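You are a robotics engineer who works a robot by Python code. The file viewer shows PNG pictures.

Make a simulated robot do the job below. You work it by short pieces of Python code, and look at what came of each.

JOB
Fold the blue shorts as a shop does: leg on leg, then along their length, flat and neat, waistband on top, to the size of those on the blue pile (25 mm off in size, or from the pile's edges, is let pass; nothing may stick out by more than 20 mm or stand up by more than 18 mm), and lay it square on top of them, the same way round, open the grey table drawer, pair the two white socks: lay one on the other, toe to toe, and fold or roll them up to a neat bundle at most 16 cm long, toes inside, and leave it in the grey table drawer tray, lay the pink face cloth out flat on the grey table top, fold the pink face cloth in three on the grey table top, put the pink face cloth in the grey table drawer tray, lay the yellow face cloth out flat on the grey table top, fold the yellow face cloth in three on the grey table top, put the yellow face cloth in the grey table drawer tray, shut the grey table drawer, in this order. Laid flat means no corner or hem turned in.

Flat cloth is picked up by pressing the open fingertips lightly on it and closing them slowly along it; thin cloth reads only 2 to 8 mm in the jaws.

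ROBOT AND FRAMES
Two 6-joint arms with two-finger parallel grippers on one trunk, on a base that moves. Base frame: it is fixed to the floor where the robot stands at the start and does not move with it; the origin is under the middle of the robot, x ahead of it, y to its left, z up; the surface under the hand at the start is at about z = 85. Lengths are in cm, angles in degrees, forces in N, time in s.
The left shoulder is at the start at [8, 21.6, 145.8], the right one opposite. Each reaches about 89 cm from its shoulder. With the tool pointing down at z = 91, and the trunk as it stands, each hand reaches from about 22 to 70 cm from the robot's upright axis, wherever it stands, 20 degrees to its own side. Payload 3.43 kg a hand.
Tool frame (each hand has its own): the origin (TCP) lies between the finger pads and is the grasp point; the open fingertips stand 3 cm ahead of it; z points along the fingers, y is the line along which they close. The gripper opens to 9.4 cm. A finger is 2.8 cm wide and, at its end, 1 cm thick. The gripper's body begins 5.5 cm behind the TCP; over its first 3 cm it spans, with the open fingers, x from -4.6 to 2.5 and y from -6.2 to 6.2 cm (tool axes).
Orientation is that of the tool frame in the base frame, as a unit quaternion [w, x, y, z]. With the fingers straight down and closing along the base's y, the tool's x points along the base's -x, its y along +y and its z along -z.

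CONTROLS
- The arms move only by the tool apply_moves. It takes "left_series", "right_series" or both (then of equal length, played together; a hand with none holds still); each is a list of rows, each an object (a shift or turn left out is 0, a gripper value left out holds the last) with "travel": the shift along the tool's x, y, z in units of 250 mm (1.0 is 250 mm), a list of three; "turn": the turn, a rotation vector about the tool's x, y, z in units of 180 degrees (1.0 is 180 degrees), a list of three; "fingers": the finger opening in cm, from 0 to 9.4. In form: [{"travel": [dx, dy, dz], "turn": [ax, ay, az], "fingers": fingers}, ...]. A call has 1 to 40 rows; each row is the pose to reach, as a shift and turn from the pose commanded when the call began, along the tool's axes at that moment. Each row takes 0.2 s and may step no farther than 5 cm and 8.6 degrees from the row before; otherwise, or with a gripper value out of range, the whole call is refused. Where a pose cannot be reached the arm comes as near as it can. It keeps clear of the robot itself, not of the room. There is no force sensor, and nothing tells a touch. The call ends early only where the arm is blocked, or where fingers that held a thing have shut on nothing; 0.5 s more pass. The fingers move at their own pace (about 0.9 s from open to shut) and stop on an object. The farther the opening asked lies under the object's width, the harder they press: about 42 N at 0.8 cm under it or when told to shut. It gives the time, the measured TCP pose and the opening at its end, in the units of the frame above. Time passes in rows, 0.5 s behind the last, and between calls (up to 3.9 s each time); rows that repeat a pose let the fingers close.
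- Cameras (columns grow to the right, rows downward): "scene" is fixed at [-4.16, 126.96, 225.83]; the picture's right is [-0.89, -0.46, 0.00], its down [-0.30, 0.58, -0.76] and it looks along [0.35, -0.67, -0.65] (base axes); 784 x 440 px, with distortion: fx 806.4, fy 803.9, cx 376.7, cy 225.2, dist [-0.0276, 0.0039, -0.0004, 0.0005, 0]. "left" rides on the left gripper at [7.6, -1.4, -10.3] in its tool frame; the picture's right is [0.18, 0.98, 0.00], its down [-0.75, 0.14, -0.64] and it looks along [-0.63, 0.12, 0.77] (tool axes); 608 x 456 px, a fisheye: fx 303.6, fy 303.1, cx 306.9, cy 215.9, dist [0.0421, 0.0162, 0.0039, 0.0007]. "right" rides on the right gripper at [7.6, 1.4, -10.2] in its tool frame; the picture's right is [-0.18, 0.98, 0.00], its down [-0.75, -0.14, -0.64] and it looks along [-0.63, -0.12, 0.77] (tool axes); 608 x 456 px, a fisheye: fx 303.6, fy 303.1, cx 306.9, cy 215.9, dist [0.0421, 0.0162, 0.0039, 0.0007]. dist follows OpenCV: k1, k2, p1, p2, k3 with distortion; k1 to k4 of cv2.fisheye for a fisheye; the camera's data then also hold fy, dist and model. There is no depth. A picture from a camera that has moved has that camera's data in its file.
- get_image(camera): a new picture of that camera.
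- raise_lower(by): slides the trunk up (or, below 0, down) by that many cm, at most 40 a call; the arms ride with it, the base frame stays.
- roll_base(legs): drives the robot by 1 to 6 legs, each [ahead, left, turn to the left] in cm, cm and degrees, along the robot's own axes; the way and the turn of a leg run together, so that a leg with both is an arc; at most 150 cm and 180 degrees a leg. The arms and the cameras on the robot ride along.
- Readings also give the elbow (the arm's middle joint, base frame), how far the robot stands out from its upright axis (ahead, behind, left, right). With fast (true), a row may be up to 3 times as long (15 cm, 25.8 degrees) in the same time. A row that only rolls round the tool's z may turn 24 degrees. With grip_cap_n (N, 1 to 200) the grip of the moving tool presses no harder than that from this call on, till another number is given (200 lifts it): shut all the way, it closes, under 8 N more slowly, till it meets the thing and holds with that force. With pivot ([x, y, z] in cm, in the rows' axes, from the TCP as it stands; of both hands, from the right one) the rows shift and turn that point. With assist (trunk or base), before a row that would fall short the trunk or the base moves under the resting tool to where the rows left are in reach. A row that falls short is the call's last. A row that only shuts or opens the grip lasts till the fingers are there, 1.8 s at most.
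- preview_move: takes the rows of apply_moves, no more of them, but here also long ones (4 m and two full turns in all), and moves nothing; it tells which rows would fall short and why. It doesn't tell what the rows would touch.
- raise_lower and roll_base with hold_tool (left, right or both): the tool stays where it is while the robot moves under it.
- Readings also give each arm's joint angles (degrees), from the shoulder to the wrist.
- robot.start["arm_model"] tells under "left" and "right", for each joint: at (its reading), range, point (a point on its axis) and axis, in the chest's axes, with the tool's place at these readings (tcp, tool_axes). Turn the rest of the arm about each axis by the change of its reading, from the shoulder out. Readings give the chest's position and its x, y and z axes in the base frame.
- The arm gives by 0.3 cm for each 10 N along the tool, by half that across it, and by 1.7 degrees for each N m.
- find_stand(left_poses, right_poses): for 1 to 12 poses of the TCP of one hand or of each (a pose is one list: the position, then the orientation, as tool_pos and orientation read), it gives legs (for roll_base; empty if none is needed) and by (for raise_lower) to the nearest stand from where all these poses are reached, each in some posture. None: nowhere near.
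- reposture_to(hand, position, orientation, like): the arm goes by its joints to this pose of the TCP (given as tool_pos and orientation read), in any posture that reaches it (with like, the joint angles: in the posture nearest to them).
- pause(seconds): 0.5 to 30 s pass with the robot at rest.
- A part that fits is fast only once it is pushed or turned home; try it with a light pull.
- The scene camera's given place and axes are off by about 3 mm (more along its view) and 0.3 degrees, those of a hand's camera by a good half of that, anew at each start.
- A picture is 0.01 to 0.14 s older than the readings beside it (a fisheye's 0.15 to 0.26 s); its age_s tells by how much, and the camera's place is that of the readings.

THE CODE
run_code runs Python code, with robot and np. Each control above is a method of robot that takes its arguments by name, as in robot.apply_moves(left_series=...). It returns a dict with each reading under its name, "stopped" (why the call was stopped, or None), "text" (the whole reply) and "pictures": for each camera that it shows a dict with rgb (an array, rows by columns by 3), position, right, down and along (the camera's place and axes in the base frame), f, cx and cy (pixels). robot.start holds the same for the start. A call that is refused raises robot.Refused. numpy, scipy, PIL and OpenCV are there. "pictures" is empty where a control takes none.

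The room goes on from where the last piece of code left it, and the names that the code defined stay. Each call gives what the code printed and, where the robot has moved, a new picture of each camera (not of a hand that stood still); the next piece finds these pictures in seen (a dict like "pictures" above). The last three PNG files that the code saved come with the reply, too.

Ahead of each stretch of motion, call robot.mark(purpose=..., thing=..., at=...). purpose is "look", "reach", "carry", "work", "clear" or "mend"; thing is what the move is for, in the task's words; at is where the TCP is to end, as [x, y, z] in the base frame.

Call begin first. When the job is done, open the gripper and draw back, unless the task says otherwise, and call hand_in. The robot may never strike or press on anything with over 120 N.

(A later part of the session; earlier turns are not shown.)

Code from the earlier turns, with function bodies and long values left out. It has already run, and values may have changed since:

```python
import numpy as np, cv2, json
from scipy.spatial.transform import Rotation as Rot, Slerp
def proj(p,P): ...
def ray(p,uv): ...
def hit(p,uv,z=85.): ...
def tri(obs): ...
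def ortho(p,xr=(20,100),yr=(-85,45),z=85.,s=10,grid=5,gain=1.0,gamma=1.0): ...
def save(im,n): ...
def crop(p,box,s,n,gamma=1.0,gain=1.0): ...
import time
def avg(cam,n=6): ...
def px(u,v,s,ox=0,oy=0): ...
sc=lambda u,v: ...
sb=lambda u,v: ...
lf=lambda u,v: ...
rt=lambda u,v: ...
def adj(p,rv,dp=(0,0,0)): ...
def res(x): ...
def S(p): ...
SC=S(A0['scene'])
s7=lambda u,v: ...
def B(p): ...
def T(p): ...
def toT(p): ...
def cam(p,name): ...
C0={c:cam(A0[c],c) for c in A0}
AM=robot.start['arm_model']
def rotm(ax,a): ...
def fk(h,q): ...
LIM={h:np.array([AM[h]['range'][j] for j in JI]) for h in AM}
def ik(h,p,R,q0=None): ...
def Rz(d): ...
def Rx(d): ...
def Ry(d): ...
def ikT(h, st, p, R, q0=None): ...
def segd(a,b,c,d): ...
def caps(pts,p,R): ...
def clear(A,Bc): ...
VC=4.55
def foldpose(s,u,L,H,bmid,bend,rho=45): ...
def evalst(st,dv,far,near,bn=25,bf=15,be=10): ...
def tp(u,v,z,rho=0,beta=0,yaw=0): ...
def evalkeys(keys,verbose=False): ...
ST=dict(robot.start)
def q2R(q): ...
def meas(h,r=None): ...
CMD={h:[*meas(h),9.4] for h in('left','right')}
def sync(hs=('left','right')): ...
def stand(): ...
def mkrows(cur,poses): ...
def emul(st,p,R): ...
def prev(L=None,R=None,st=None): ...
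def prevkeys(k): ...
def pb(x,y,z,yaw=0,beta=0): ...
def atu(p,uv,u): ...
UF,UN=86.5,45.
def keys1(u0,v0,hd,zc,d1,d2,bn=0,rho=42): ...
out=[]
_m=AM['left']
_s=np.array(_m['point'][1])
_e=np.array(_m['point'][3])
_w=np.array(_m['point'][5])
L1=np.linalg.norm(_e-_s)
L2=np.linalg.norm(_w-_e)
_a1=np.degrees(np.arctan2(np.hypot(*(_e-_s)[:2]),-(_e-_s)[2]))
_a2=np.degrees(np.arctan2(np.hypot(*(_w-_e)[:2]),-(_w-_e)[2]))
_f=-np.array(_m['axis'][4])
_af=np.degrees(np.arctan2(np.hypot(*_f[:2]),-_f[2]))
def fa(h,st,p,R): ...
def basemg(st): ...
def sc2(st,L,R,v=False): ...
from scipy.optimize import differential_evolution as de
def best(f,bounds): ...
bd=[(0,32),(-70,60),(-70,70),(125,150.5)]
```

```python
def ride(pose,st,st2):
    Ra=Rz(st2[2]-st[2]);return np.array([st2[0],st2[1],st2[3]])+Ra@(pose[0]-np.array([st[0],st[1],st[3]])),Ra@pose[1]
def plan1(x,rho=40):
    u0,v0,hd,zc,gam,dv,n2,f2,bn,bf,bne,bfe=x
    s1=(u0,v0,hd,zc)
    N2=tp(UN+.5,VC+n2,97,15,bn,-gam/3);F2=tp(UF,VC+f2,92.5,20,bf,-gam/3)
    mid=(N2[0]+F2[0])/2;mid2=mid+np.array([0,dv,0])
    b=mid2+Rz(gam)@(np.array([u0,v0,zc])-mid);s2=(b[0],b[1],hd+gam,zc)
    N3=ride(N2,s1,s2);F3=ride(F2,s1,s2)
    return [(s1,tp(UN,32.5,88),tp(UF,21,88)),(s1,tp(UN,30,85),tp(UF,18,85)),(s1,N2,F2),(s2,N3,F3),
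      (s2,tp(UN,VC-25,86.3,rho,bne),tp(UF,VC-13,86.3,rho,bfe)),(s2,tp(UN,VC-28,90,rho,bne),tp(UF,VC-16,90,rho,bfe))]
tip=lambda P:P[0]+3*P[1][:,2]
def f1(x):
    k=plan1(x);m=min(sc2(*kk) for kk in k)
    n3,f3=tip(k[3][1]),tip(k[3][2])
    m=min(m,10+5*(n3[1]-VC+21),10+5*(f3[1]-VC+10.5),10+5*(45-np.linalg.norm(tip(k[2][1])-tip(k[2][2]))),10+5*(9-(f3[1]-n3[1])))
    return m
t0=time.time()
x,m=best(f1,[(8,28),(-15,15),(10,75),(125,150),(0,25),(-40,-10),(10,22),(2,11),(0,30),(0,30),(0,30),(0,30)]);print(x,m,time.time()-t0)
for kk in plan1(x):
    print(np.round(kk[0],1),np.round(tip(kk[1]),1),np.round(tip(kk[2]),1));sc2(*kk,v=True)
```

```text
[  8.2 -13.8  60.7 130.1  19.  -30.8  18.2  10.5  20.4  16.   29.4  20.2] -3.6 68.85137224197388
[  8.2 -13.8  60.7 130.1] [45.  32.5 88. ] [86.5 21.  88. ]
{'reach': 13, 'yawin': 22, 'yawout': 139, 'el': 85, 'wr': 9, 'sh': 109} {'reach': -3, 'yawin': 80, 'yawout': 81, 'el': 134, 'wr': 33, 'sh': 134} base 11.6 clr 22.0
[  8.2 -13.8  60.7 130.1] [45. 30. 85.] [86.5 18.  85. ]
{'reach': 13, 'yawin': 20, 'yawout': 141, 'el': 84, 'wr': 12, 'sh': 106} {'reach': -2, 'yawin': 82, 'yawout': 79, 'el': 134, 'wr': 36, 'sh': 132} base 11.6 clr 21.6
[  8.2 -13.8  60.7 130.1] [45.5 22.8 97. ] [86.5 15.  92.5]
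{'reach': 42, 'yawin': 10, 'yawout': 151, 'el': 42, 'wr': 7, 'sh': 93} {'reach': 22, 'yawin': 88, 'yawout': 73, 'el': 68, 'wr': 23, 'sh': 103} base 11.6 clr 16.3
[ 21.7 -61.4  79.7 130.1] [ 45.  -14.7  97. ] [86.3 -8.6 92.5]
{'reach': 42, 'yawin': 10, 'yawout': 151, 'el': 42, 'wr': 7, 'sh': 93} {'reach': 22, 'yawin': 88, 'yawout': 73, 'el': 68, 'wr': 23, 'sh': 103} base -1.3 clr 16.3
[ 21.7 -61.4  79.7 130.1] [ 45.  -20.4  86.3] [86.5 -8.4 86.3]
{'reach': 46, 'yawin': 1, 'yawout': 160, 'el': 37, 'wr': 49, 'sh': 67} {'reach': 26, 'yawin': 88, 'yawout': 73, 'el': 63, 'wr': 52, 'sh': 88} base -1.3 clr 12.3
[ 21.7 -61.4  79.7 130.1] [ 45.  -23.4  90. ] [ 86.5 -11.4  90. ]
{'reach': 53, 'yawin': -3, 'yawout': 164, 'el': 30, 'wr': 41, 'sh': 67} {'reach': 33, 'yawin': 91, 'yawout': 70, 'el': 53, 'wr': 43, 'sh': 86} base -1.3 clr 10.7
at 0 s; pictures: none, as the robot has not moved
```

```python
from scipy.optimize import minimize
def mvec(st,L,R):
    a,pa=fa('left',st,*L);b,pb_=fa('right',st,*R)
    return list(a.values())+list(b.values())+[2*basemg(st)+4]
def g1(x,rho=40):
    k=plan1(x,rho);m=sum([mvec(*kk) for kk in k],[])
    n3,f3=tip(k[3][1]),tip(k[3][2])
    return np.array(m),np.array([(n3[1]-VC+22),(f3[1]-VC+11),45-np.linalg.norm(tip(k[2][1])-tip(k[2][2])),12-(f3[1]-n3[1])])
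def opt(g,bounds,n=6,seed=0):
    rs=np.random.RandomState(seed);b=np.array(bounds,float);res=[]
    for i in range(n):
        x0=b[:,0]+(b[:,1]-b[:,0])*rs.uniform(.25,.75,len(b))
        def con(y):
            m,hd=g(y[:-1]);return np.r_[m-y[-1],hd]
        r=minimize(lambda y:-y[-1],np.r_[x0,-20],jac=lambda y:-np.eye(len(y))[-1],constraints={'type':'ineq','fun':con},bounds=list(bounds)+[(None,30)],method='SLSQP',options={'maxiter':60})
        res.append((round(float(g(r.x[:-1])[0].min()),1),np.round(r.x[:-1],1)))
    return sorted(res,key=lambda a:-a[0])
t0=time.time()
res=opt(g1,[(5,28),(-15,20),(0,75),(125,150),(0,28),(-45,-10),(10,22),(2,11),(0,30),(0,30),(0,25),(0,25)],4);print(res,time.time()-t0)
x=res[0][1]
for kk in plan1(x):
    print(np.round(kk[0],1),np.round(tip(kk[1]),1),np.round(tip(kk[2]),1));sc2(*kk,v=True)
```

```text
[(-2.0, array([  5. ,  -7.1,  55.8, 125. ,  27.3, -32.5,  19.8,  11. ,  30. ,
        30. ,  25. ,  12.9])), (-2.0, array([  5. ,  -7.1,  55.8, 125. ,  27.3, -32.5,  19.8,  11. ,  30. ,
        30. ,  25. ,  16. ])), (-2.0, array([  5. ,  -7.1,  55.8, 125. ,  27.3, -32.5,  19.8,  11. ,  30. ,
        30. ,  25. ,  14. ])), (-2.0, array([  5. ,  -7.1,  55.8, 125. ,  27.3, -32.5,  19.8,  11. ,  30. ,
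        30. ,  25. ,   7.9]))] 15.228780508041382
[  5.   -7.1  55.8 125. ] [45.  32.5 88. ] [86.5 21.  88. ]
{'reach': 19, 'yawin': 20, 'yawout': 141, 'el': 73, 'wr': -1, 'sh': 108} {'reach': -2, 'yawin': 80, 'yawout': 81, 'el': 134, 'wr': 29, 'sh': 139} base 14.9 clr 18.7
[  5.   -7.1  55.8 125. ] [45. 30. 85.] [86.5 18.  85. ]
{'reach': 19, 'yawin': 17, 'yawout': 144, 'el': 73, 'wr': 2, 'sh': 105} {'reach': -1, 'yawin': 82, 'yawout': 79, 'el': 134, 'wr': 32, 'sh': 136} base 14.9 clr 18.2
[  5.   -7.1  55.8 125. ] [45.5 24.4 97. ] [86.5 15.6 92.5]
{'reach': 50, 'yawin': 8, 'yawout': 153, 'el': 33, 'wr': 7, 'sh': 93} {'reach': 29, 'yawin': 86, 'yawout': 75, 'el': 58, 'wr': 27, 'sh': 100} base 14.9 clr 14.9
[ 23.7 -64.   83.1 125. ] [ 45.2 -17.4  97. ] [85.7 -6.5 92.5]
{'reach': 50, 'yawin': 8, 'yawout': 153, 'el': 33, 'wr': 7, 'sh': 93} {'reach': 29, 'yawin': 86, 'yawout': 75, 'el': 58, 'wr': 27, 'sh': 100} base -3.0 clr 14.9
[ 23.7 -64.   83.1 125. ] [ 45.  -20.4  86.3] [86.5 -8.4 86.3]
{'reach': 50, 'yawin': 2, 'yawout': 159, 'el': 33, 'wr': 37, 'sh': 73} {'reach': 28, 'yawin': 92, 'yawout': 69, 'el': 59, 'wr': 39, 'sh': 93} base -3.0 clr 12.9
[ 23.7 -64.   83.1 125. ] [ 45.  -23.4  90. ] [ 86.5 -11.4  90. ]
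{'reach': 56, 'yawin': -2, 'yawout': 163, 'el': 27, 'wr': 29, 'sh': 74} {'reach': 35, 'yawin': 94, 'yawout': 67, 'el': 51, 'wr': 31, 'sh': 92} base -3.0 clr 11.1
at 0 s; pictures: none, as the robot has not moved
```

```python
UF,UN=85.,47.
def plan2(x,rho=38):
    u0,v0,hd,zc,gam,dv,n2,f2,bn,bf,bne,bfe,u3,v3,h3=x
    s1=(u0,v0,hd,zc);s3=(u3,v3,h3,zc)
    N2=tp(UN+.5,VC+n2,97,15,bn,-gam/3);F2=tp(UF,VC+f2,92.5,20,bf,-gam/3)
    mid=(N2[0]+F2[0])/2;mid2=mid+np.array([0,dv,0])
    b=mid2+Rz(gam)@(np.array([u0,v0,zc])-mid);s2=(b[0],b[1],hd+gam,zc)
    N3=ride(N2,s1,s2);F3=ride(F2,s1,s2)
    return [(s1,tp(UN,32.5,88),tp(UF,21.5,88)),(s1,tp(UN,30,85),tp(UF,19,85)),(s1,N2,F2),(s2,N3,F3),(s3,N3,F3),
      (s3,tp(UN,VC-25,86.3,rho,bne),tp(UF,VC-14,86.3,rho,bfe)),(s3,tp(UN,VC-27.5,89.5,rho,bne),tp(UF,VC-16.5,89.5,rho,bfe))]
def g2(x):
    k=plan2(x);m=sum([mvec(*kk) for kk in k],[])
    n3,f3=tip(k[3][1]),tip(k[3][2])
    return np.array(m),np.array([(n3[1]-VC+22),(f3[1]-VC+12),39.8-np.linalg.norm(tip(k[2][1])-tip(k[2][2])),11-(f3[1]-n3[1])])
res=opt(g2,[(5,28),(-15,20),(0,75),(125,150),(0,28),(-45,-10),(10,22),(2,12),(0,25),(0,25),(0,20),(0,25),(5,28),(-60,-30),(0,70)],3);print(res)
x=res[0][1]
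for kk in plan2(x):
    print(np.round(kk[0],1),np.round(tip(kk[1]),1),np.round(tip(kk[2]),1));sc2(*kk,v=True)
```

```text
[(4.4, array([ 12.6, -15. ,  68.2, 125. ,   0. , -21.4,  22. ,   9.4,  25. ,
        25. ,  20. ,  10.9,  12.3, -53. ,  41.5])), (4.4, array([  6.2,  -8. ,  61.9, 125. ,   0. , -19.8,  20.4,   7.8,  25. ,
        25. ,  20. ,  10.5,  12.3, -53. ,  41.5])), (4.4, array([  9.7, -14.8,  65.4, 125. ,   0. , -14.6,  15.2,   2.6,  25. ,
        25. ,  20. ,  21.9,  12.3, -53. ,  41.5]))]
[ 12.6 -15.   68.2 125. ] [47.  32.5 88. ] [85.  21.5 88. ]
{'reach': 13, 'yawin': 18, 'yawout': 143, 'el': 85, 'wr': 4, 'sh': 115} {'reach': 10, 'yawin': 85, 'yawout': 76, 'el': 90, 'wr': 7, 'sh': 117} base 7.1 clr 20.0
[ 12.6 -15.   68.2 125. ] [47. 30. 85.] [85. 19. 85.]
{'reach': 14, 'yawin': 16, 'yawout': 145, 'el': 83, 'wr': 6, 'sh': 111} {'reach': 12, 'yawin': 87, 'yawout': 74, 'el': 87, 'wr': 8, 'sh': 113} base 7.1 clr 19.0
[ 12.6 -15.   68.2 125. ] [47.5 26.6 97. ] [85.  14.  92.5]
{'reach': 42, 'yawin': 12, 'yawout': 149, 'el': 42, 'wr': 6, 'sh': 99} {'reach': 43, 'yawin': 93, 'yawout': 68, 'el': 41, 'wr': 15, 'sh': 92} base 7.1 clr 20.0
[ 12.6 -36.4  68.2 125. ] [47.5  5.2 97. ] [85.  -7.4 92.5]
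{'reach': 42, 'yawin': 12, 'yawout': 149, 'el': 42, 'wr': 6, 'sh': 99} {'reach': 43, 'yawin': 93, 'yawout': 68, 'el': 41, 'wr': 15, 'sh': 92} base 7.1 clr 20.0
[ 12.3 -53.   41.5 125. ] [47.5  5.2 97. ] [85.  -7.4 92.5]
{'reach': 44, 'yawin': 55, 'yawout': 106, 'el': 40, 'wr': 4, 'sh': 98} {'reach': 4, 'yawin': 46, 'yawout': 115, 'el': 105, 'wr': 44, 'sh': 126} base 0.2 clr 24.1
[ 12.3 -53.   41.5 125. ] [ 47.  -20.4  86.3] [85.  -9.4 86.3]
{'reach': 55, 'yawin': 8, 'yawout': 153, 'el': 28, 'wr': 16, 'sh': 71} {'reach': 5, 'yawin': 56, 'yawout': 105, 'el': 103, 'wr': 52, 'sh': 117} base 0.2 clr 6.9
[ 12.3 -53.   41.5 125. ] [ 47.  -23.   89.5] [ 85.  -12.   89.5]
{'reach': 57, 'yawin': 4, 'yawout': 157, 'el': 25, 'wr': 9, 'sh': 74} {'reach': 10, 'yawin': 57, 'yawout': 104, 'el': 91, 'wr': 43, 'sh': 114} base 0.2 clr 5.1
at 0 s; pictures: none, as the robot has not moved
```

```python
def plan3(x,zc,rho=35):
    u0,v0,hd,dv,n2,f2,bn,bf,bne,bfe,u3,v3,h3,rf,n3,f3=x
    s1=(u0,v0,hd,zc);s3=(u3,v3,h3,zc);s2=(u0,v0+dv,hd,zc)
    N2=tp(UN+.5,VC+n2,96,10,bn);F2=tp(UF,VC+f2,92,rf,bf)
    N3=ride(N2,s1,s2);F3=ride(F2,s1,s2)
    return [(s1,tp(UN,32.5,88),tp(UF,21.5,88)),(s1,tp(UN,30,85),tp(UF,19,85)),(s1,N2,F2),(s2,N3,F3),(s3,N3,F3),
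      (s3,tp(UN,VC-25,86.3,rho,bne),tp(UF,VC-14,86.3,rho,bfe)),(s3,tp(UN,VC-26.5,90,rho-5,bne),tp(UF,VC-16.5,89.5,rho,bfe))]
for zc in(128,134,140,145.8):
    def g3(x):
        k=plan3(x,zc);m=sum([mvec(*kk) for kk in k],[])
        n3,f3=tip(k[3][1]),tip(k[3][2])
        return np.array(m),np.array([(n3[1]-VC+22),(f3[1]-VC+12),39.8-np.linalg.norm(tip(k[2][1])-tip(k[2][2])),11-(f3[1]-n3[1])])
    res=opt(g3,[(5,28),(-15,20),(0,75),(-45,-10),(10,22),(2,12),(0,30),(0,32),(0,25),(0,32),(0,28),(-60,-30),(0,70),(15,35),(0,1),(0,1)],2);print(zc,res[0])
    x=res[0][1]
    for kk in plan3(x,zc):
        print(np.round(kk[0],1),np.round(tip(kk[1]),1),np.round(tip(kk[2]),1),end=' ');sc2(*kk,v=True)
```

```text
128 (8.6, array([ 10.5, -12. ,  67.6, -21.1,  19.8,   9.4,  30. ,  27.7,  25. ,
        32. ,  11.1, -50.5,  38.6,  35. ,   0.3,   0.3]))
[ 10.5 -12.   67.6 128. ] [47.  32.5 88. ] [85.  21.5 88. ] {'reach': 11, 'yawin': 15, 'yawout': 146, 'el': 88, 'wr': 9, 'sh': 113} {'reach': 9, 'yawin': 88, 'yawout': 73, 'el': 94, 'wr': 11, 'sh': 116} base 9.2 clr 18.4
[ 10.5 -12.   67.6 128. ] [47. 30. 85.] [85. 19. 85.] {'reach': 11, 'yawin': 13, 'yawout': 148, 'el': 87, 'wr': 11, 'sh': 110} {'reach': 10, 'yawin': 90, 'yawout': 71, 'el': 91, 'wr': 13, 'sh': 112} base 9.2 clr 17.3
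[ 10.5 -12.   67.6 128. ] [47.5 24.4 96. ] [85. 14. 92.] {'reach': 43, 'yawin': 9, 'yawout': 152, 'el': 41, 'wr': 14, 'sh': 93} {'reach': 42, 'yawin': 101, 'yawout': 60, 'el': 42, 'wr': 31, 'sh': 84} base 9.2 clr 19.1
[ 10.5 -33.1  67.6 128. ] [47.5  3.2 96. ] [85.  -7.2 92. ] {'reach': 43, 'yawin': 9, 'yawout': 152, 'el': 41, 'wr': 14, 'sh': 93} {'reach': 42, 'yawin': 101, 'yawout': 60, 'el': 42, 'wr': 31, 'sh': 84} base 9.2 clr 19.1
[ 11.1 -50.5  38.6 128. ] [47.5  3.2 96. ] [85.  -7.2 92. ] {'reach': 48, 'yawin': 57, 'yawout': 104, 'el': 35, 'wr': 9, 'sh': 89} {'reach': 9, 'yawin': 48, 'yawout': 113, 'el': 94, 'wr': 57, 'sh': 114} base 2.3 clr 24.8
[ 11.1 -50.5  38.6 128. ] [ 47.  -20.4  86.3] [85.  -9.4 86.3] {'reach': 54, 'yawin': 9, 'yawout': 152, 'el': 28, 'wr': 23, 'sh': 66} {'reach': 9, 'yawin': 48, 'yawout': 113, 'el': 94, 'wr': 66, 'sh': 108} base 2.3 clr 4.2
[ 11.1 -50.5  38.6 128. ] [ 47. -22.  90.] [ 85.  -12.   89.5] {'reach': 59, 'yawin': 9, 'yawout': 152, 'el': 23, 'wr': 14, 'sh': 70} {'reach': 14, 'yawin': 50, 'yawout': 111, 'el': 82, 'wr': 57, 'sh': 104} base 2.3 clr 5.5
134 (7.0, array([ 12.9, -11. ,  61.7, -21.2,  17. ,  10.4,  29.2,  27.6,  25. ,
        32. ,  12.5, -52. ,  44.2,  34.1,   0.3,   0.3]))
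[ 12.9 -11.   61.7 134. ] [47.  32.5 88. ] [85.  21.5 88. ] {'reach': 16, 'yawin': 20, 'yawout': 141, 'el': 78, 'wr': 10, 'sh': 102} {'reach': 7, 'yawin': 80, 'yawout': 81, 'el': 98, 'wr': 19, 'sh': 113} base 6.8 clr 19.6
[ 12.9 -11.   61.7 134. ] [47. 30. 85.] [85. 19. 85.] {'reach': 16, 'yawin': 18, 'yawout': 143, 'el': 78, 'wr': 13, 'sh': 99} {'reach': 7, 'yawin': 82, 'yawout': 79, 'el': 97, 'wr': 21, 'sh': 109} base 6.8 clr 18.6
[ 12.9 -11.   61.7 134. ] [47.5 21.6 96. ] [85. 15. 92.] {'reach': 49, 'yawin': 9, 'yawout': 152, 'el': 34, 'wr': 18, 'sh': 80} {'reach': 39, 'yawin': 91, 'yawout': 70, 'el': 46, 'wr': 41, 'sh': 79} base 6.8 clr 17.5
[ 12.9 -32.2  61.7 134. ] [47.5  0.3 96. ] [85.  -6.3 92. ] {'reach': 49, 'yawin': 9, 'yawout': 152, 'el': 34, 'wr': 18, 'sh': 80} {'reach': 39, 'yawin': 91, 'yawout': 70, 'el': 46, 'wr': 41, 'sh': 79} base 6.8 clr 17.5
[ 12.5 -52.   44.2 134. ] [47.5  0.3 96. ] [85.  -6.3 92. ] {'reach': 44, 'yawin': 50, 'yawout': 111, 'el': 40, 'wr': 18, 'sh': 84} {'reach': 7, 'yawin': 51, 'yawout': 110, 'el': 98, 'wr': 64, 'sh': 111} base 1.5 clr 23.4
[ 12.5 -52.   44.2 134. ] [ 47.  -20.4  86.3] [85.  -9.4 86.3] {'reach': 46, 'yawin': 7, 'yawout': 154, 'el': 38, 'wr': 34, 'sh': 64} {'reach': 7, 'yawin': 52, 'yawout': 109, 'el': 98, 'wr': 73, 'sh': 104} base 1.5 clr 5.5
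[ 12.5 -52.   44.2 134. ] [ 47. -22.  90.] [ 85.  -12.   89.5] {'reach': 52, 'yawin': 7, 'yawout': 154, 'el': 31, 'wr': 26, 'sh': 66} {'reach': 13, 'yawin': 54, 'yawout': 107, 'el': 84, 'wr': 64, 'sh': 99} base 1.5 clr 5.9
140 (5.3, array([ 15.6,   2.1,  40. , -20.7,  19.7,   9.3,  14.6,  22.4,  25. ,
        32. ,  14.7, -53.8,  51.1,  29.4,   0.3,   0.3]))
[ 15.6   2.1  40.  140. ] [47.  32.5 88. ] [85.  21.5 88. ] {'reach': 38, 'yawin': 27, 'yawout': 134, 'el': 46, 'wr': 6, 'sh': 74} {'reach': 7, 'yawin': 62, 'yawout': 99, 'el': 97, 'wr': 25, 'sh': 107} base 5.8 clr 17.6
[ 15.6   2.1  40.  140. ] [47. 30. 85.] [85. 19. 85.] {'reach': 36, 'yawin': 23, 'yawout': 138, 'el': 50, 'wr': 11, 'sh': 73} {'reach': 7, 'yawin': 64, 'yawout': 97, 'el': 99, 'wr': 28, 'sh': 104} base 5.8 clr 16.7
[ 15.6   2.1  40.  140. ] [47.5 24.2 96. ] [85.  13.8 92. ] {'reach': 56, 'yawin': 8, 'yawout': 153, 'el': 26, 'wr': 6, 'sh': 69} {'reach': 34, 'yawin': 77, 'yawout': 84, 'el': 52, 'wr': 39, 'sh': 78} base 5.8 clr 15.0
[ 15.6 -18.6  40.  140. ] [47.5  3.6 96. ] [85.  -6.8 92. ] {'reach': 56, 'yawin': 8, 'yawout': 153, 'el': 26, 'wr': 6, 'sh': 69} {'reach': 34, 'yawin': 77, 'yawout': 84, 'el': 52, 'wr': 39, 'sh': 78} base 5.8 clr 15.0
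[ 14.7 -53.8  51.1 140. ] [47.5  3.6 96. ] [85.  -6.8 92. ] {'reach': 26, 'yawin': 44, 'yawout': 117, 'el': 63, 'wr': 20, 'sh': 94} {'reach': 5, 'yawin': 57, 'yawout': 104, 'el': 102, 'wr': 64, 'sh': 109} base 0.7 clr 22.9
[ 14.7 -53.8  51.1 140. ] [ 47.  -20.4  86.3] [85.  -9.4 86.3] {'reach': 37, 'yawin': 5, 'yawout': 156, 'el': 48, 'wr': 46, 'sh': 64} {'reach': 5, 'yawin': 57, 'yawout': 104, 'el': 102, 'wr': 81, 'sh': 100} base 0.7 clr 8.0
[ 14.7 -53.8  51.1 140. ] [ 47. -22.  90.] [ 85.  -12.   89.5] {'reach': 44, 'yawin': 5, 'yawout': 156, 'el': 40, 'wr': 38, 'sh': 64} {'reach': 12, 'yawin': 59, 'yawout': 102, 'el': 86, 'wr': 72, 'sh': 94} base 0.7 clr 6.9
145.8 (4.2, array([ 17.6,   2.9,  40.4, -20.3,  19.9,   9.9,  13.7,  22.3,  25. ,
        29.4,  18.5, -55.9,  58.8,  29.3,   0.3,   0.3]))
[ 17.6   2.9  40.4 145.8] [47.  32.5 88. ] [85.  21.5 88. ] {'reach': 34, 'yawin': 26, 'yawout': 135, 'el': 52, 'wr': 15, 'sh': 70} {'reach': 5, 'yawin': 62, 'yawout': 99, 'el': 102, 'wr': 32, 'sh': 103} base 3.8 clr 18.4
[ 17.6   2.9  40.4 145.8] [47. 30. 85.] [85. 19. 85.] {'reach': 31, 'yawin': 22, 'yawout': 139, 'el': 56, 'wr': 21, 'sh': 69} {'reach': 4, 'yawin': 64, 'yawout': 97, 'el': 105, 'wr': 37, 'sh': 102} base 3.8 clr 18.0
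[ 17.6   2.9  40.4 145.8] [47.5 24.4 96. ] [85.  14.4 92. ] {'reach': 52, 'yawin': 7, 'yawout': 154, 'el': 31, 'wr': 15, 'sh': 63} {'reach': 30, 'yawin': 77, 'yawout': 84, 'el': 57, 'wr': 48, 'sh': 73} base 3.8 clr 14.5
[ 17.6 -17.4  40.4 145.8] [47.5  4.1 96. ] [85.  -5.9 92. ] {'reach': 52, 'yawin': 7, 'yawout': 154, 'el': 31, 'wr': 15, 'sh': 63} {'reach': 30, 'yawin': 77, 'yawout': 84, 'el': 57, 'wr': 48, 'sh': 73} base 3.8 clr 14.5
[ 18.5 -55.9  58.8 145.8] [47.5  4.1 96. ] [85.  -5.9 92. ] {'reach': 16, 'yawin': 40, 'yawout': 121, 'el': 78, 'wr': 32, 'sh': 97} {'reach': 5, 'yawin': 61, 'yawout': 100, 'el': 104, 'wr': 70, 'sh': 104} base 0.0 clr 22.6
[ 18.5 -55.9  58.8 145.8] [ 47.  -20.4  86.3] [85.  -9.4 86.3] {'reach': 30, 'yawin': 4, 'yawout': 157, 'el': 58, 'wr': 58, 'sh': 63} {'reach': 4, 'yawin': 62, 'yawout': 99, 'el': 106, 'wr': 88, 'sh': 97} base 0.0 clr 12.1
[ 18.5 -55.9  58.8 145.8] [ 47. -22.  90.] [ 85.  -12.   89.5] {'reach': 37, 'yawin': 4, 'yawout': 157, 'el': 48, 'wr': 50, 'sh': 62} {'reach': 11, 'yawin': 64, 'yawout': 97, 'el': 88, 'wr': 77, 'sh': 89} base 0.0 clr 9.6
at 0 s; pictures: none, as the robot has not moved
```

```python
def plan4(x,rho=42):
    u0,v0,hd,zc,dv,gam,n2,f2,bn,bf,bne,bfe,b0,rn,rf=x
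    s1=(u0,v0,hd,zc)
    N2=tp(UN+.5,VC+n2,96,rn,bn);F2=tp(UF,VC+f2,92,rf,bf)
    mid=(N2[0]+F2[0])/2;mid2=mid+np.array([0,dv,0])
    b=mid2+Rz(gam)@(np.array([u0,v0,zc])-mid);s2=(b[0],b[1],hd+gam,zc)
    N3=ride(N2,s1,s2);F3=ride(F2,s1,s2)
    return [(s1,tp(UF,21.5,88,0,b0),tp(UN,32.5,87.5)),(s1,tp(UF,19,85,0,b0),tp(UN,30,85)),(s1,F2,N2),(s2,F3,N3),
      (s2,tp(UF,VC-14,86.3,rho,bfe),tp(UN,VC-25,86.3,rho,bne)),(s2,tp(UF,VC-16.5,89.5,rho,bfe),tp(UN,VC-27.5,89.5,rho,bne))]
def g4(x):
    k=plan4(x);m=sum([mvec(*kk) for kk in k],[])
    f3,n3=tip(k[3][1]),tip(k[3][2])
    return np.array(m),np.array([(n3[1]-VC+22),(f3[1]-VC+12),39.8-np.linalg.norm(tip(k[2][1])-tip(k[2][2])),11-(f3[1]-n3[1])])
for b0 in(0.1,12,25):
    res=opt(g4,[(0,28),(10,50),(-60,0),(125,150),(-40,0),(-10,25),(5,22),(0,12),(0,25),(0,30),(0,20),(0,28),(0,b0),(5,25),(5,25)],3);print(b0,res[0])
    for kk in plan4(res[0][1]):
        print(np.round(kk[0],1),np.round(tip(kk[1]),1),np.round(tip(kk[2]),1),end=' ');sc2(*kk,v=True)
```

```text
0.1 (-0.1, array([ 1.230e+01,  5.000e+01, -5.150e+01,  1.334e+02, -3.260e+01,
        2.500e+01,  2.200e+01,  1.200e+01,  1.720e+01,  1.100e+00,
        1.290e+01,  2.800e+01,  1.000e-01,  5.000e+00,  5.000e+00]))
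[ 12.3  50.  -51.5 133.4] [85.  21.5 88. ] [47.  32.5 87.5] {'reach': 5, 'yawin': 70, 'yawout': 91, 'el': 103, 'wr': 21, 'sh': 116} {'reach': 33, 'yawin': 0, 'yawout': 161, 'el': 53, 'wr': 0, 'sh': 87} base -2.1 clr 1.2
[ 12.3  50.  -51.5 133.4] [85. 19. 85.] [47. 30. 85.] {'reach': 0, 'yawin': 69, 'yawout': 92, 'el': 128, 'wr': 36, 'sh': 126} {'reach': 31, 'yawin': 3, 'yawout': 158, 'el': 56, 'wr': 4, 'sh': 86} base -2.1 clr 5.7
[ 12.3  50.  -51.5 133.4] [85.  16.6 92. ] [47.5 26.6 96. ] {'reach': 0, 'yawin': 65, 'yawout': 96, 'el': 134, 'wr': 31, 'sh': 135} {'reach': 50, 'yawin': 11, 'yawout': 150, 'el': 33, 'wr': 0, 'sh': 84} base -2.1 clr 9.6
[  5.2  -7.9 -26.5 133.4] [85.2 -7.5 92. ] [ 47.  -14.3  96. ] {'reach': 0, 'yawin': 65, 'yawout': 96, 'el': 134, 'wr': 31, 'sh': 135} {'reach': 50, 'yawin': 11, 'yawout': 150, 'el': 33, 'wr': 0, 'sh': 84} base 18.6 clr 9.6
[  5.2  -7.9 -26.5 133.4] [85.  -9.4 86.3] [ 47.  -20.4  86.3] {'reach': 0, 'yawin': 50, 'yawout': 111, 'el': 134, 'wr': 44, 'sh': 122} {'reach': 38, 'yawin': 35, 'yawout': 126, 'el': 47, 'wr': 21, 'sh': 73} base 18.6 clr 14.5
[  5.2  -7.9 -26.5 133.4] [ 85.  -12.   89.5] [ 47.  -23.   89.5] {'reach': 0, 'yawin': 48, 'yawout': 113, 'el': 126, 'wr': 38, 'sh': 122} {'reach': 41, 'yawin': 38, 'yawout': 123, 'el': 43, 'wr': 15, 'sh': 74} base 18.6 clr 13.5
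12 (0.7, array([ 16.5,  23.8,   0. , 137. , -32.7,  25. ,  22. ,  12. ,  17.1,
        10.6,  12.9,  28. ,  12. ,   6.8,   5. ]))
[ 16.5  23.8   0.  137. ] [85.  21.5 88. ] [47.  32.5 87.5] {'reach': 5, 'yawin': 31, 'yawout': 130, 'el': 103, 'wr': 36, 'sh': 112} {'reach': 45, 'yawin': 1, 'yawout': 160, 'el': 38, 'wr': 1, 'sh': 72} base 0.0 clr -6.9
[ 16.5  23.8   0.  137. ] [85. 19. 85.] [47. 30. 85.] {'reach': 1, 'yawin': 29, 'yawout': 132, 'el': 123, 'wr': 48, 'sh': 120} {'reach': 45, 'yawin': 3, 'yawout': 158, 'el': 38, 'wr': 5, 'sh': 68} base 0.0 clr -0.7
[ 16.5  23.8   0.  137. ] [85.  16.6 92. ] [47.5 26.6 96. ] {'reach': 1, 'yawin': 25, 'yawout': 136, 'el': 119, 'wr': 36, 'sh': 124} {'reach': 71, 'yawin': 1, 'yawout': 160, 'el': 11, 'wr': 1, 'sh': 61} base 0.0 clr 0.1
[ 20.  -29.9  25.  137. ] [85.2 -7.5 92. ] [ 47.  -14.3  96. ] {'reach': 1, 'yawin': 25, 'yawout': 136, 'el': 119, 'wr': 36, 'sh': 124} {'reach': 71, 'yawin': 1, 'yawout': 160, 'el': 11, 'wr': 1, 'sh': 61} base 4.0 clr 0.1
[ 20.  -29.9  25.  137. ] [85.  -9.4 86.3] [ 47.  -20.4  86.3] {'reach': 1, 'yawin': 13, 'yawout': 148, 'el': 123, 'wr': 54, 'sh': 114} {'reach': 66, 'yawin': 17, 'yawout': 144, 'el': 17, 'wr': 67, 'sh': 26} base 4.0 clr 10.8
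[ 20.  -29.9  25.  137. ] [ 85.  -12.   89.5] [ 47.  -23.   89.5] {'reach': 3, 'yawin': 10, 'yawout': 151, 'el': 112, 'wr': 46, 'sh': 111} {'reach': 73, 'yawin': 24, 'yawout': 137, 'el': 10, 'wr': 63, 'sh': 22} base 4.0 clr 9.0
25 (2.2, array([  6.8,  13.1,  -0. , 131.6, -32.8,  25. ,  22. ,  12. ,  20.9,
        21.4,  12.9,  28. ,  25. ,  10.7,   5. ]))
[  6.8  13.1  -0.  131.6] [85.  21.5 88. ] [47.  32.5 87.5] {'reach': 6, 'yawin': 42, 'yawout': 119, 'el': 102, 'wr': 45, 'sh': 115} {'reach': 25, 'yawin': 2, 'yawout': 159, 'el': 64, 'wr': 2, 'sh': 96} base 10.1 clr -10.4
[  6.8  13.1  -0.  131.6] [85. 19. 85.] [47. 30. 85.] {'reach': 2, 'yawin': 39, 'yawout': 122, 'el': 113, 'wr': 53, 'sh': 118} {'reach': 26, 'yawin': 4, 'yawout': 157, 'el': 62, 'wr': 4, 'sh': 92} base 10.1 clr -7.1
[  6.8  13.1  -0.  131.6] [85.  16.6 92. ] [47.5 26.6 96. ] {'reach': 2, 'yawin': 36, 'yawout': 125, 'el': 113, 'wr': 41, 'sh': 125} {'reach': 53, 'yawin': 2, 'yawout': 159, 'el': 30, 'wr': 2, 'sh': 83} base 10.1 clr -8.3
[ 15.7 -43.6  25.  131.6] [85.1 -7.4 92. ] [ 46.9 -14.2  96. ] {'reach': 2, 'yawin': 36, 'yawout': 125, 'el': 113, 'wr': 41, 'sh': 125} {'reach': 53, 'yawin': 2, 'yawout': 159, 'el': 30, 'wr': 2, 'sh': 83} base 2.6 clr -8.3
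[ 15.7 -43.6  25.  131.6] [85.  -9.4 86.3] [ 47.  -20.4  86.3] {'reach': 2, 'yawin': 26, 'yawout': 135, 'el': 113, 'wr': 57, 'sh': 114} {'reach': 60, 'yawin': 11, 'yawout': 150, 'el': 22, 'wr': 48, 'sh': 52} base 2.6 clr 2.3
[ 15.7 -43.6  25.  131.6] [ 85.  -12.   89.5] [ 47.  -23.   89.5] {'reach': 5, 'yawin': 24, 'yawout': 137, 'el': 104, 'wr': 50, 'sh': 112} {'reach': 68, 'yawin': 13, 'yawout': 148, 'el': 15, 'wr': 42, 'sh': 50} base 2.6 clr 0.6
at 0 s; pictures: none, as the robot has not moved
```

```python
np.set_printoptions(suppress=True,precision=2,linewidth=160)
def lerp(a,b,s):
    rv=Rot.from_matrix(b[1]@a[1].T).as_rotvec()
    return (a[0]+(b[0]-a[0])*s,Rot.from_rotvec(rv*s).as_matrix()@a[1])
def plan5(s1,dv,s3,n2=18,f2=10.5,bn=22,bf=25,rho=35,bne=15,bfe=28):
    s2=(s1[0],s1[1]+dv,s1[2],s1[3])
    N2=tp(UN+.5,VC+n2,96,10,bn);F2=tp(UF,VC+f2,92,30,bf)
    N3=ride(N2,s1,s2);F3=ride(F2,s1,s2)
    return [(s1,tp(UN,32.3,88),tp(UF,22,88)),(s1,tp(UN,30,85),tp(UF,19.5,85)),(s1,N2,F2),(s2,N3,F3),(s3,N3,F3),
      (s3,tp(UN,VC-25.5,86.3,rho,bne),tp(UF,VC-15,86.3,rho,bfe)),(s3,tp(UN,VC-27,90,rho-5,bne+5),tp(UF,VC-17,89.5,rho,bfe))]
k=plan5((13.5,-7,55,135),-21,(12.5,-52,45,135))
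for kk in k: sc2(*kk,v=True)
L=[emul(s,*l) for s,l,r in k];R=[emul(s,*r) for s,l,r in k]
print(prev(L,R))
```

```text
{'reach': 25, 'yawin': 23, 'yawout': 138, 'el': 64, 'wr': 5, 'sh': 93} {'reach': 7, 'yawin': 74, 'yawout': 87, 'el': 97, 'wr': 20, 'sh': 111} base 6.5 clr 18.6
{'reach': 24, 'yawin': 20, 'yawout': 141, 'el': 66, 'wr': 9, 'sh': 91} {'reach': 8, 'yawin': 76, 'yawout': 85, 'el': 96, 'wr': 22, 'sh': 108} base 6.5 clr 17.8
{'reach': 51, 'yawin': 9, 'yawout': 152, 'el': 31, 'wr': 10, 'sh': 79} {'reach': 38, 'yawin': 85, 'yawout': 76, 'el': 47, 'wr': 36, 'sh': 80} base 6.5 clr 16.5
{'reach': 51, 'yawin': 9, 'yawout': 152, 'el': 31, 'wr': 10, 'sh': 79} {'reach': 38, 'yawin': 85, 'yawout': 76, 'el': 47, 'wr': 36, 'sh': 80} base 6.5 clr 16.5
{'reach': 38, 'yawin': 48, 'yawout': 113, 'el': 46, 'wr': 15, 'sh': 89} {'reach': 5, 'yawin': 52, 'yawout': 109, 'el': 105, 'wr': 62, 'sh': 114} base 1.7 clr 22.7
{'reach': 40, 'yawin': 5, 'yawout': 156, 'el': 45, 'wr': 24, 'sh': 71} {'reach': 7, 'yawin': 55, 'yawout': 106, 'el': 97, 'wr': 71, 'sh': 103} base 1.7 clr 2.6
{'reach': 48, 'yawin': 5, 'yawout': 156, 'el': 35, 'wr': 21, 'sh': 69} {'reach': 13, 'yawin': 56, 'yawout': 105, 'el': 85, 'wr': 63, 'sh': 100} base 1.7 clr 4.5
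every row is in reach
at 0 s; pictures: scene
```

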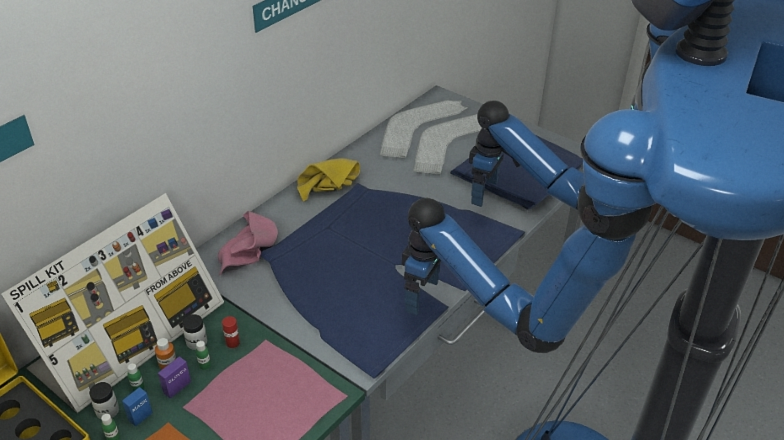

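```python
for s3,rho in[((12.5,-48,45,135),35),((12.5,-44,45,135),35),((12.5,-52,45,135),45),((14,-46,42,135),35)]:
    k=plan5((13.5,-7,55,135),-21,s3,rho=rho)
    print(s3,rho,prev([emul(s,*l) for s,l,r in k],[emul(s,*r) for s,l,r in k])[:200])
def upd(r):
    global ST
    for k_,v in r.items():
        if k_ not in('pictures',): ST[k_]=v
    if r.get('stopped'): print('STOPPED',r['stopped'])
    return r
def show():
    print('stand',np.round(stand(),1),'t',ST['t'])
    for h in('left','right'):
        P=meas(h);print(h,'tip',np.round(tip(P),2),'cmd',np.round(tip(CMD[h]),2),'z',np.round(P[1][:,2],2),'w',ST[h+'_gripper_width'],'q',ST[h+'_joint angles'])
def leg_to(st,cur=None):
    c=cur or stand();d=Rz(-c[2])[:2,:2]@(np.array(st[:2])-np.array(c[:2]));th=np.radians(st[2]-c[2])
    if abs(th)>1e-3:
        V=np.array([[np.sin(th),-(1-np.cos(th))],[1-np.cos(th),np.sin(th)]])/th;d=np.linalg.solve(V,d)
    return [float(d[0]),float(d[1]),float(np.degrees(th))]
def roll(*sts,hold=None):
    c=stand();legs=[]
    for s in sts: legs.append(leg_to(s,c));c=s
    kw={'hold_tool':hold} if hold else {}
    r=upd(robot.roll_base(legs=legs,**kw));sync();return r
def trunk(z,hold=None):
    kw={'hold_tool':hold} if hold else {}
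    r=upd(robot.raise_lower(by=float(z-stand()[3]),**kw));sync();return r
def mark(p,thing,at): robot.mark(purpose=p,thing=thing,at=[round(float(a),1) for a in B(at)])
def play(L=None,R=None,**kw):
    n=len(L or R);r=None
    nc=int(np.ceil(n/40));cuts=np.linspace(0,n,nc+1).round().astype(int)
    for a,b in zip(cuts[:-1],cuts[1:]):
        k2=dict(kw)
        for h,ps in(('left',L),('right',R)):
            if ps: k2[h+'_series']=mkrows(CMD[h],ps[a:b])
        r=upd(robot.apply_moves(**k2))
        bad=bool(r.get('stopped'))
        for h,ps in(('left',L),('right',R)):
            if ps:
                CMD[h][0],CMD[h][1]=ps[b-1][0].copy(),ps[b-1][1].copy()
                fs=[w[2] for w in ps[a:b] if len(w)>2 and w[2] is not None]
                if fs: CMD[h][2]=fs[-1]
                if np.linalg.norm(meas(h)[0]-CMD[h][0])>1.5: bad=True
        if bad:
            print('!! short or stopped:',r['text'][:700]);sync();raise RuntimeError('short')
    return r
from scipy.interpolate import PchipInterpolator
def paths(wl=None,wr=None,step=3.5,astep=7.,nmin=2,ease=True):
    """waypoints (p,R[,f]) for one or both hands (equal count) -> smooth rows"""
    W={h:[(CMD[h][0],CMD[h][1],CMD[h][2])]+[tuple(w)+((None,) if len(w)==2 else ()) for w in ws] for h,ws in(('left',wl),('right',wr)) if ws}
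    n=len(next(iter(W.values())))
    dur=[max(max(np.linalg.norm(w[i+1][0]-w[i][0])/step,np.degrees(Rot.from_matrix(w[i+1][1]@w[i][1].T).magnitude())/astep,.3) for w in W.values()) for i in range(n-1)]
    t=np.r_[0,np.cumsum(dur)];N=max(nmin,int(np.ceil(t[-1]*(1.15 if ease else 1))))
    while True:
        s=np.arange(1,N+1)/N
        if ease and N>3: s=s-np.sin(2*np.pi*s)/(2*np.pi)*.35
        tt=np.clip(s*t[-1],0,t[-1]);out={};ok=True
        for h,w in W.items():
            P=PchipInterpolator(t,np.array([x[0] for x in w]))(tt) if n>2 else w[0][0]+np.outer(s,w[1][0]-w[0][0])
            Rs=Slerp(t,Rot.from_matrix(np.array([x[1] for x in w])))(tt).as_matrix()
            f=[w[0][2]]
            for x in w[1:]: f.append(f[-1] if x[2] is None else x[2])
            ff=np.interp(tt,t,f);rows=[];last=f[0]
            for i in range(N):
                fi=None
                if abs(ff[i]-last)>=.35 or (i==N-1 and abs(ff[i]-last)>1e-6): fi=last=float(ff[i])
                rows.append((P[i],Rs[i],fi))
            pp=[w[0]]+rows
            if max(np.linalg.norm(b[0]-a[0]) for a,b in zip(pp,pp[1:]))>4.9 or max(np.degrees(Rot.from_matrix(b[1]@a[1].T).magnitude()) for a,b in zip(pp,pp[1:]))>8.4: ok=False
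            out[h]=rows
        if ok: return out.get('left'),out.get('right')
        N+=1
def go(wl=None,wr=None,check=True,step=3.5,astep=7.,nmin=2,ease=True,**kw):
    L,R=paths(wl,wr,step,astep,nmin,ease)
    if check:
        k_=max(1,int(np.ceil(len(L or R)/39)))
        t=prev(L and (L[::k_]+L[-1:]),R and (R[::k_]+R[-1:]))
        if 'every row is in reach' not in t: raise RuntimeError(t)
    return play(L,R,**kw)
def wf(P,f): return (P[0],P[1],f)
```

```text
(12.5, -48, 45, 135) 35 every row is in reach
(12.5, -44, 45, 135) 35 left hand would fall short: row 6, 7 (row 6: the arm would meet the robot's body; short by 2.5 cm and 3.0 degrees; no clear posture reaches the last pose from here; it does with the base -10.0 cm ahea
(12.5, -52, 45, 135) 45 every row is in reach
(14, -46, 42, 135) 35 every row is in reach
at 0 s; pictures: scene
```

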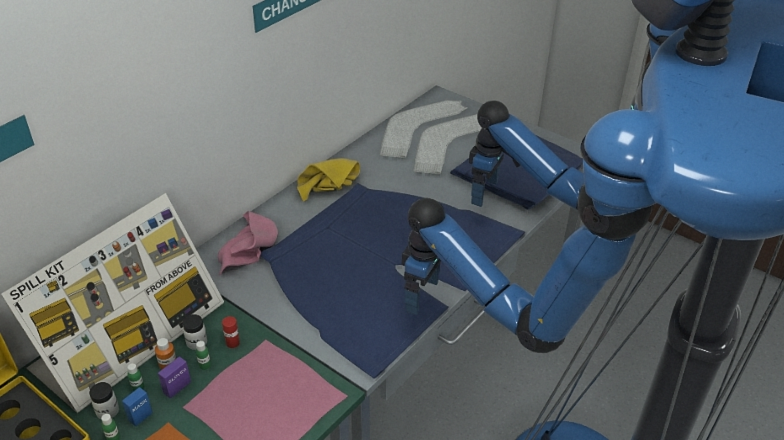

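```python
mark('reach','blue shorts',[UN,32.3,91])
r=roll((13.5,-7,55));print(r['text']);show()
```

```text
t: 2.6
left_tool_pos: [37.62, 28.63, 100.0]
left_orientation: [0.001, -0.369, 0.929, 0.0]
left_gripper_width: 9.4
left_joint angles: [-17.1, 7.4, 0.0, 107.8, 0.0, -115.1, 17.3]
left_elbow: [10.4, 15.3, 110.3]
right_tool_pos: [67.08, -0.58, 100.04]
right_orientation: [0.0, -0.367, 0.93, 0.0]
right_gripper_width: 9.4
right_joint angles: [14.2, 8.9, 0.0, 105.9, 0.0, -114.8, -14.1]
right_elbow: [40.6, -15.3, 110.6]
trunk travel left (down, up): [-78.9, 5.1]
robot x, y, heading: [11.95, -9.31, 43.0]
stands out: [51.0, 41.0, 36.0, 37.0]
chest position: [11.78, -9.59, 145.77]
chest axes: [[0.7286, 0.6849, 0.0006], [-0.6849, 0.7286, -0.0004], [-0.0007, -0.0001, 1.0]]
stand [ 13.6  -6.7  54.6 145.8] t 2.6
left tip [31.1  35.61 97.  ] cmd [31.1  35.61 97.  ] z [ 0.  0. -1.] w 9.4 q [-17.1, 7.4, 0.0, 107.8, 0.0, -115.1, 17.3]
right tip [65.83 12.92 97.04] cmd [65.83 12.92 97.04] z [ 0.  0. -1.] w 9.4 q [14.2, 8.9, 0.0, 105.9, 0.0, -114.8, -14.1]
at 3 s; pictures: scene, right, left
```

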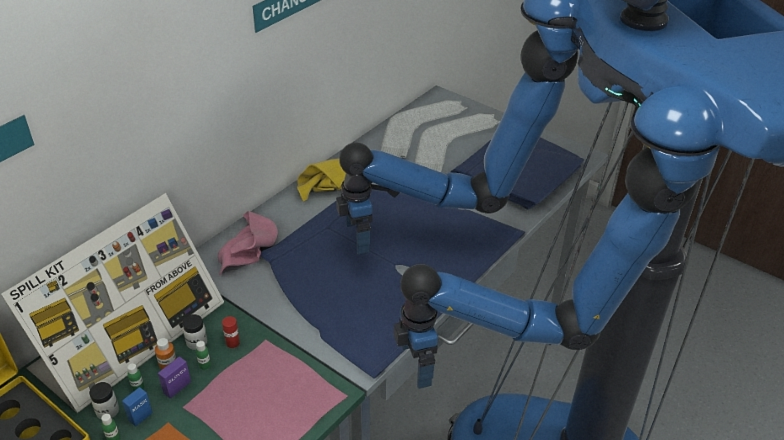

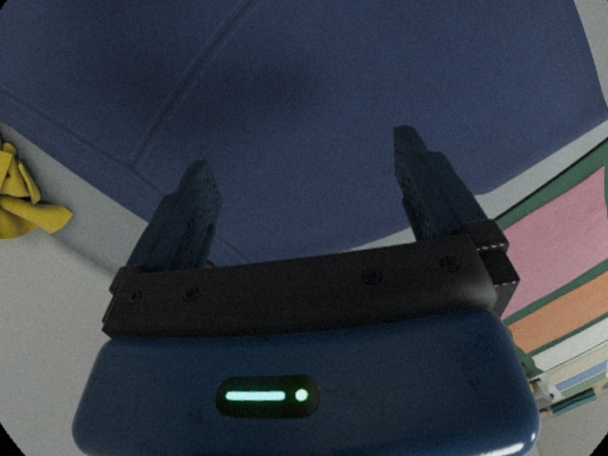

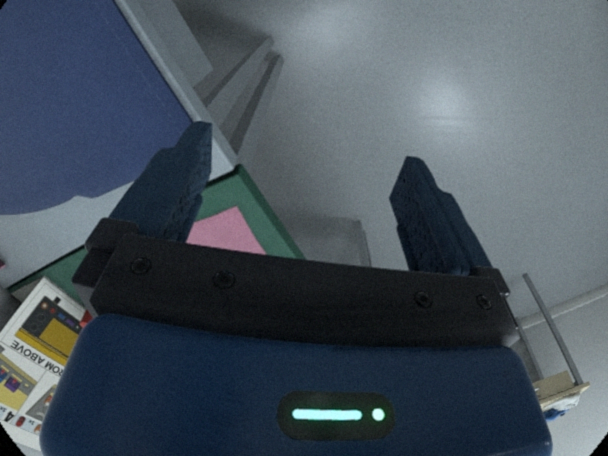

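```python
def look(name,n=4): return cam(avg(name,n),name)
S1=look('scene',8);R1=look('right',3);L1c=look('left',3)
save(ortho(S1,xr=(38,108),yr=(-76,-22),z=88,s=16,gamma=.8,gain=1.8),'a.png')
dz=stand()[3]-135
mark('reach','blue shorts',[UN,32.3,91.5])
go([wf(tp(UN,32.3,88.5+dz),4.8)],[wf(tp(UF,22,88.5+dz),4.8)])
L2c=look('left',2);R2=look('right',2)
trunk(135);show()
L3=look('left',3);R3=look('right',3)
a=ortho(L3,xr=(38,58),yr=(22,42),s=30,grid=1,gamma=.7,gain=1.3);b=ortho(R3,xr=(76,96),yr=(12,32),s=30,grid=1,gamma=.7,gain=1.3)
a2=ortho(L2c,xr=(38,58),yr=(22,42),s=30,grid=1,gamma=.7,gain=1.3);b2=ortho(R2,xr=(76,96),yr=(12,32),s=30,grid=1,gamma=.7,gain=1.3)
save(np.vstack([np.hstack([a,b]),np.hstack([a2,b2])]),'b.png')
```

```text
stand [ 13.6  -6.7  54.6 135. ] t 7.0
left tip [47.07 32.31 88.53] cmd [47.07 32.31 88.53] z [ 0. -0. -1.] w 4.78 q [-31.1, 27.0, 0.0, 83.5, 0.2, -110.6, -23.4]
right tip [85.12 21.98 88.48] cmd [85.12 21.98 88.48] z [-0.  0. -1.] w 4.8 q [19.6, 45.3, 0.0, 51.1, 0.2, -96.3, 35.2]
at 7 s; pictures: scene, right, left, a.png, b.png
```

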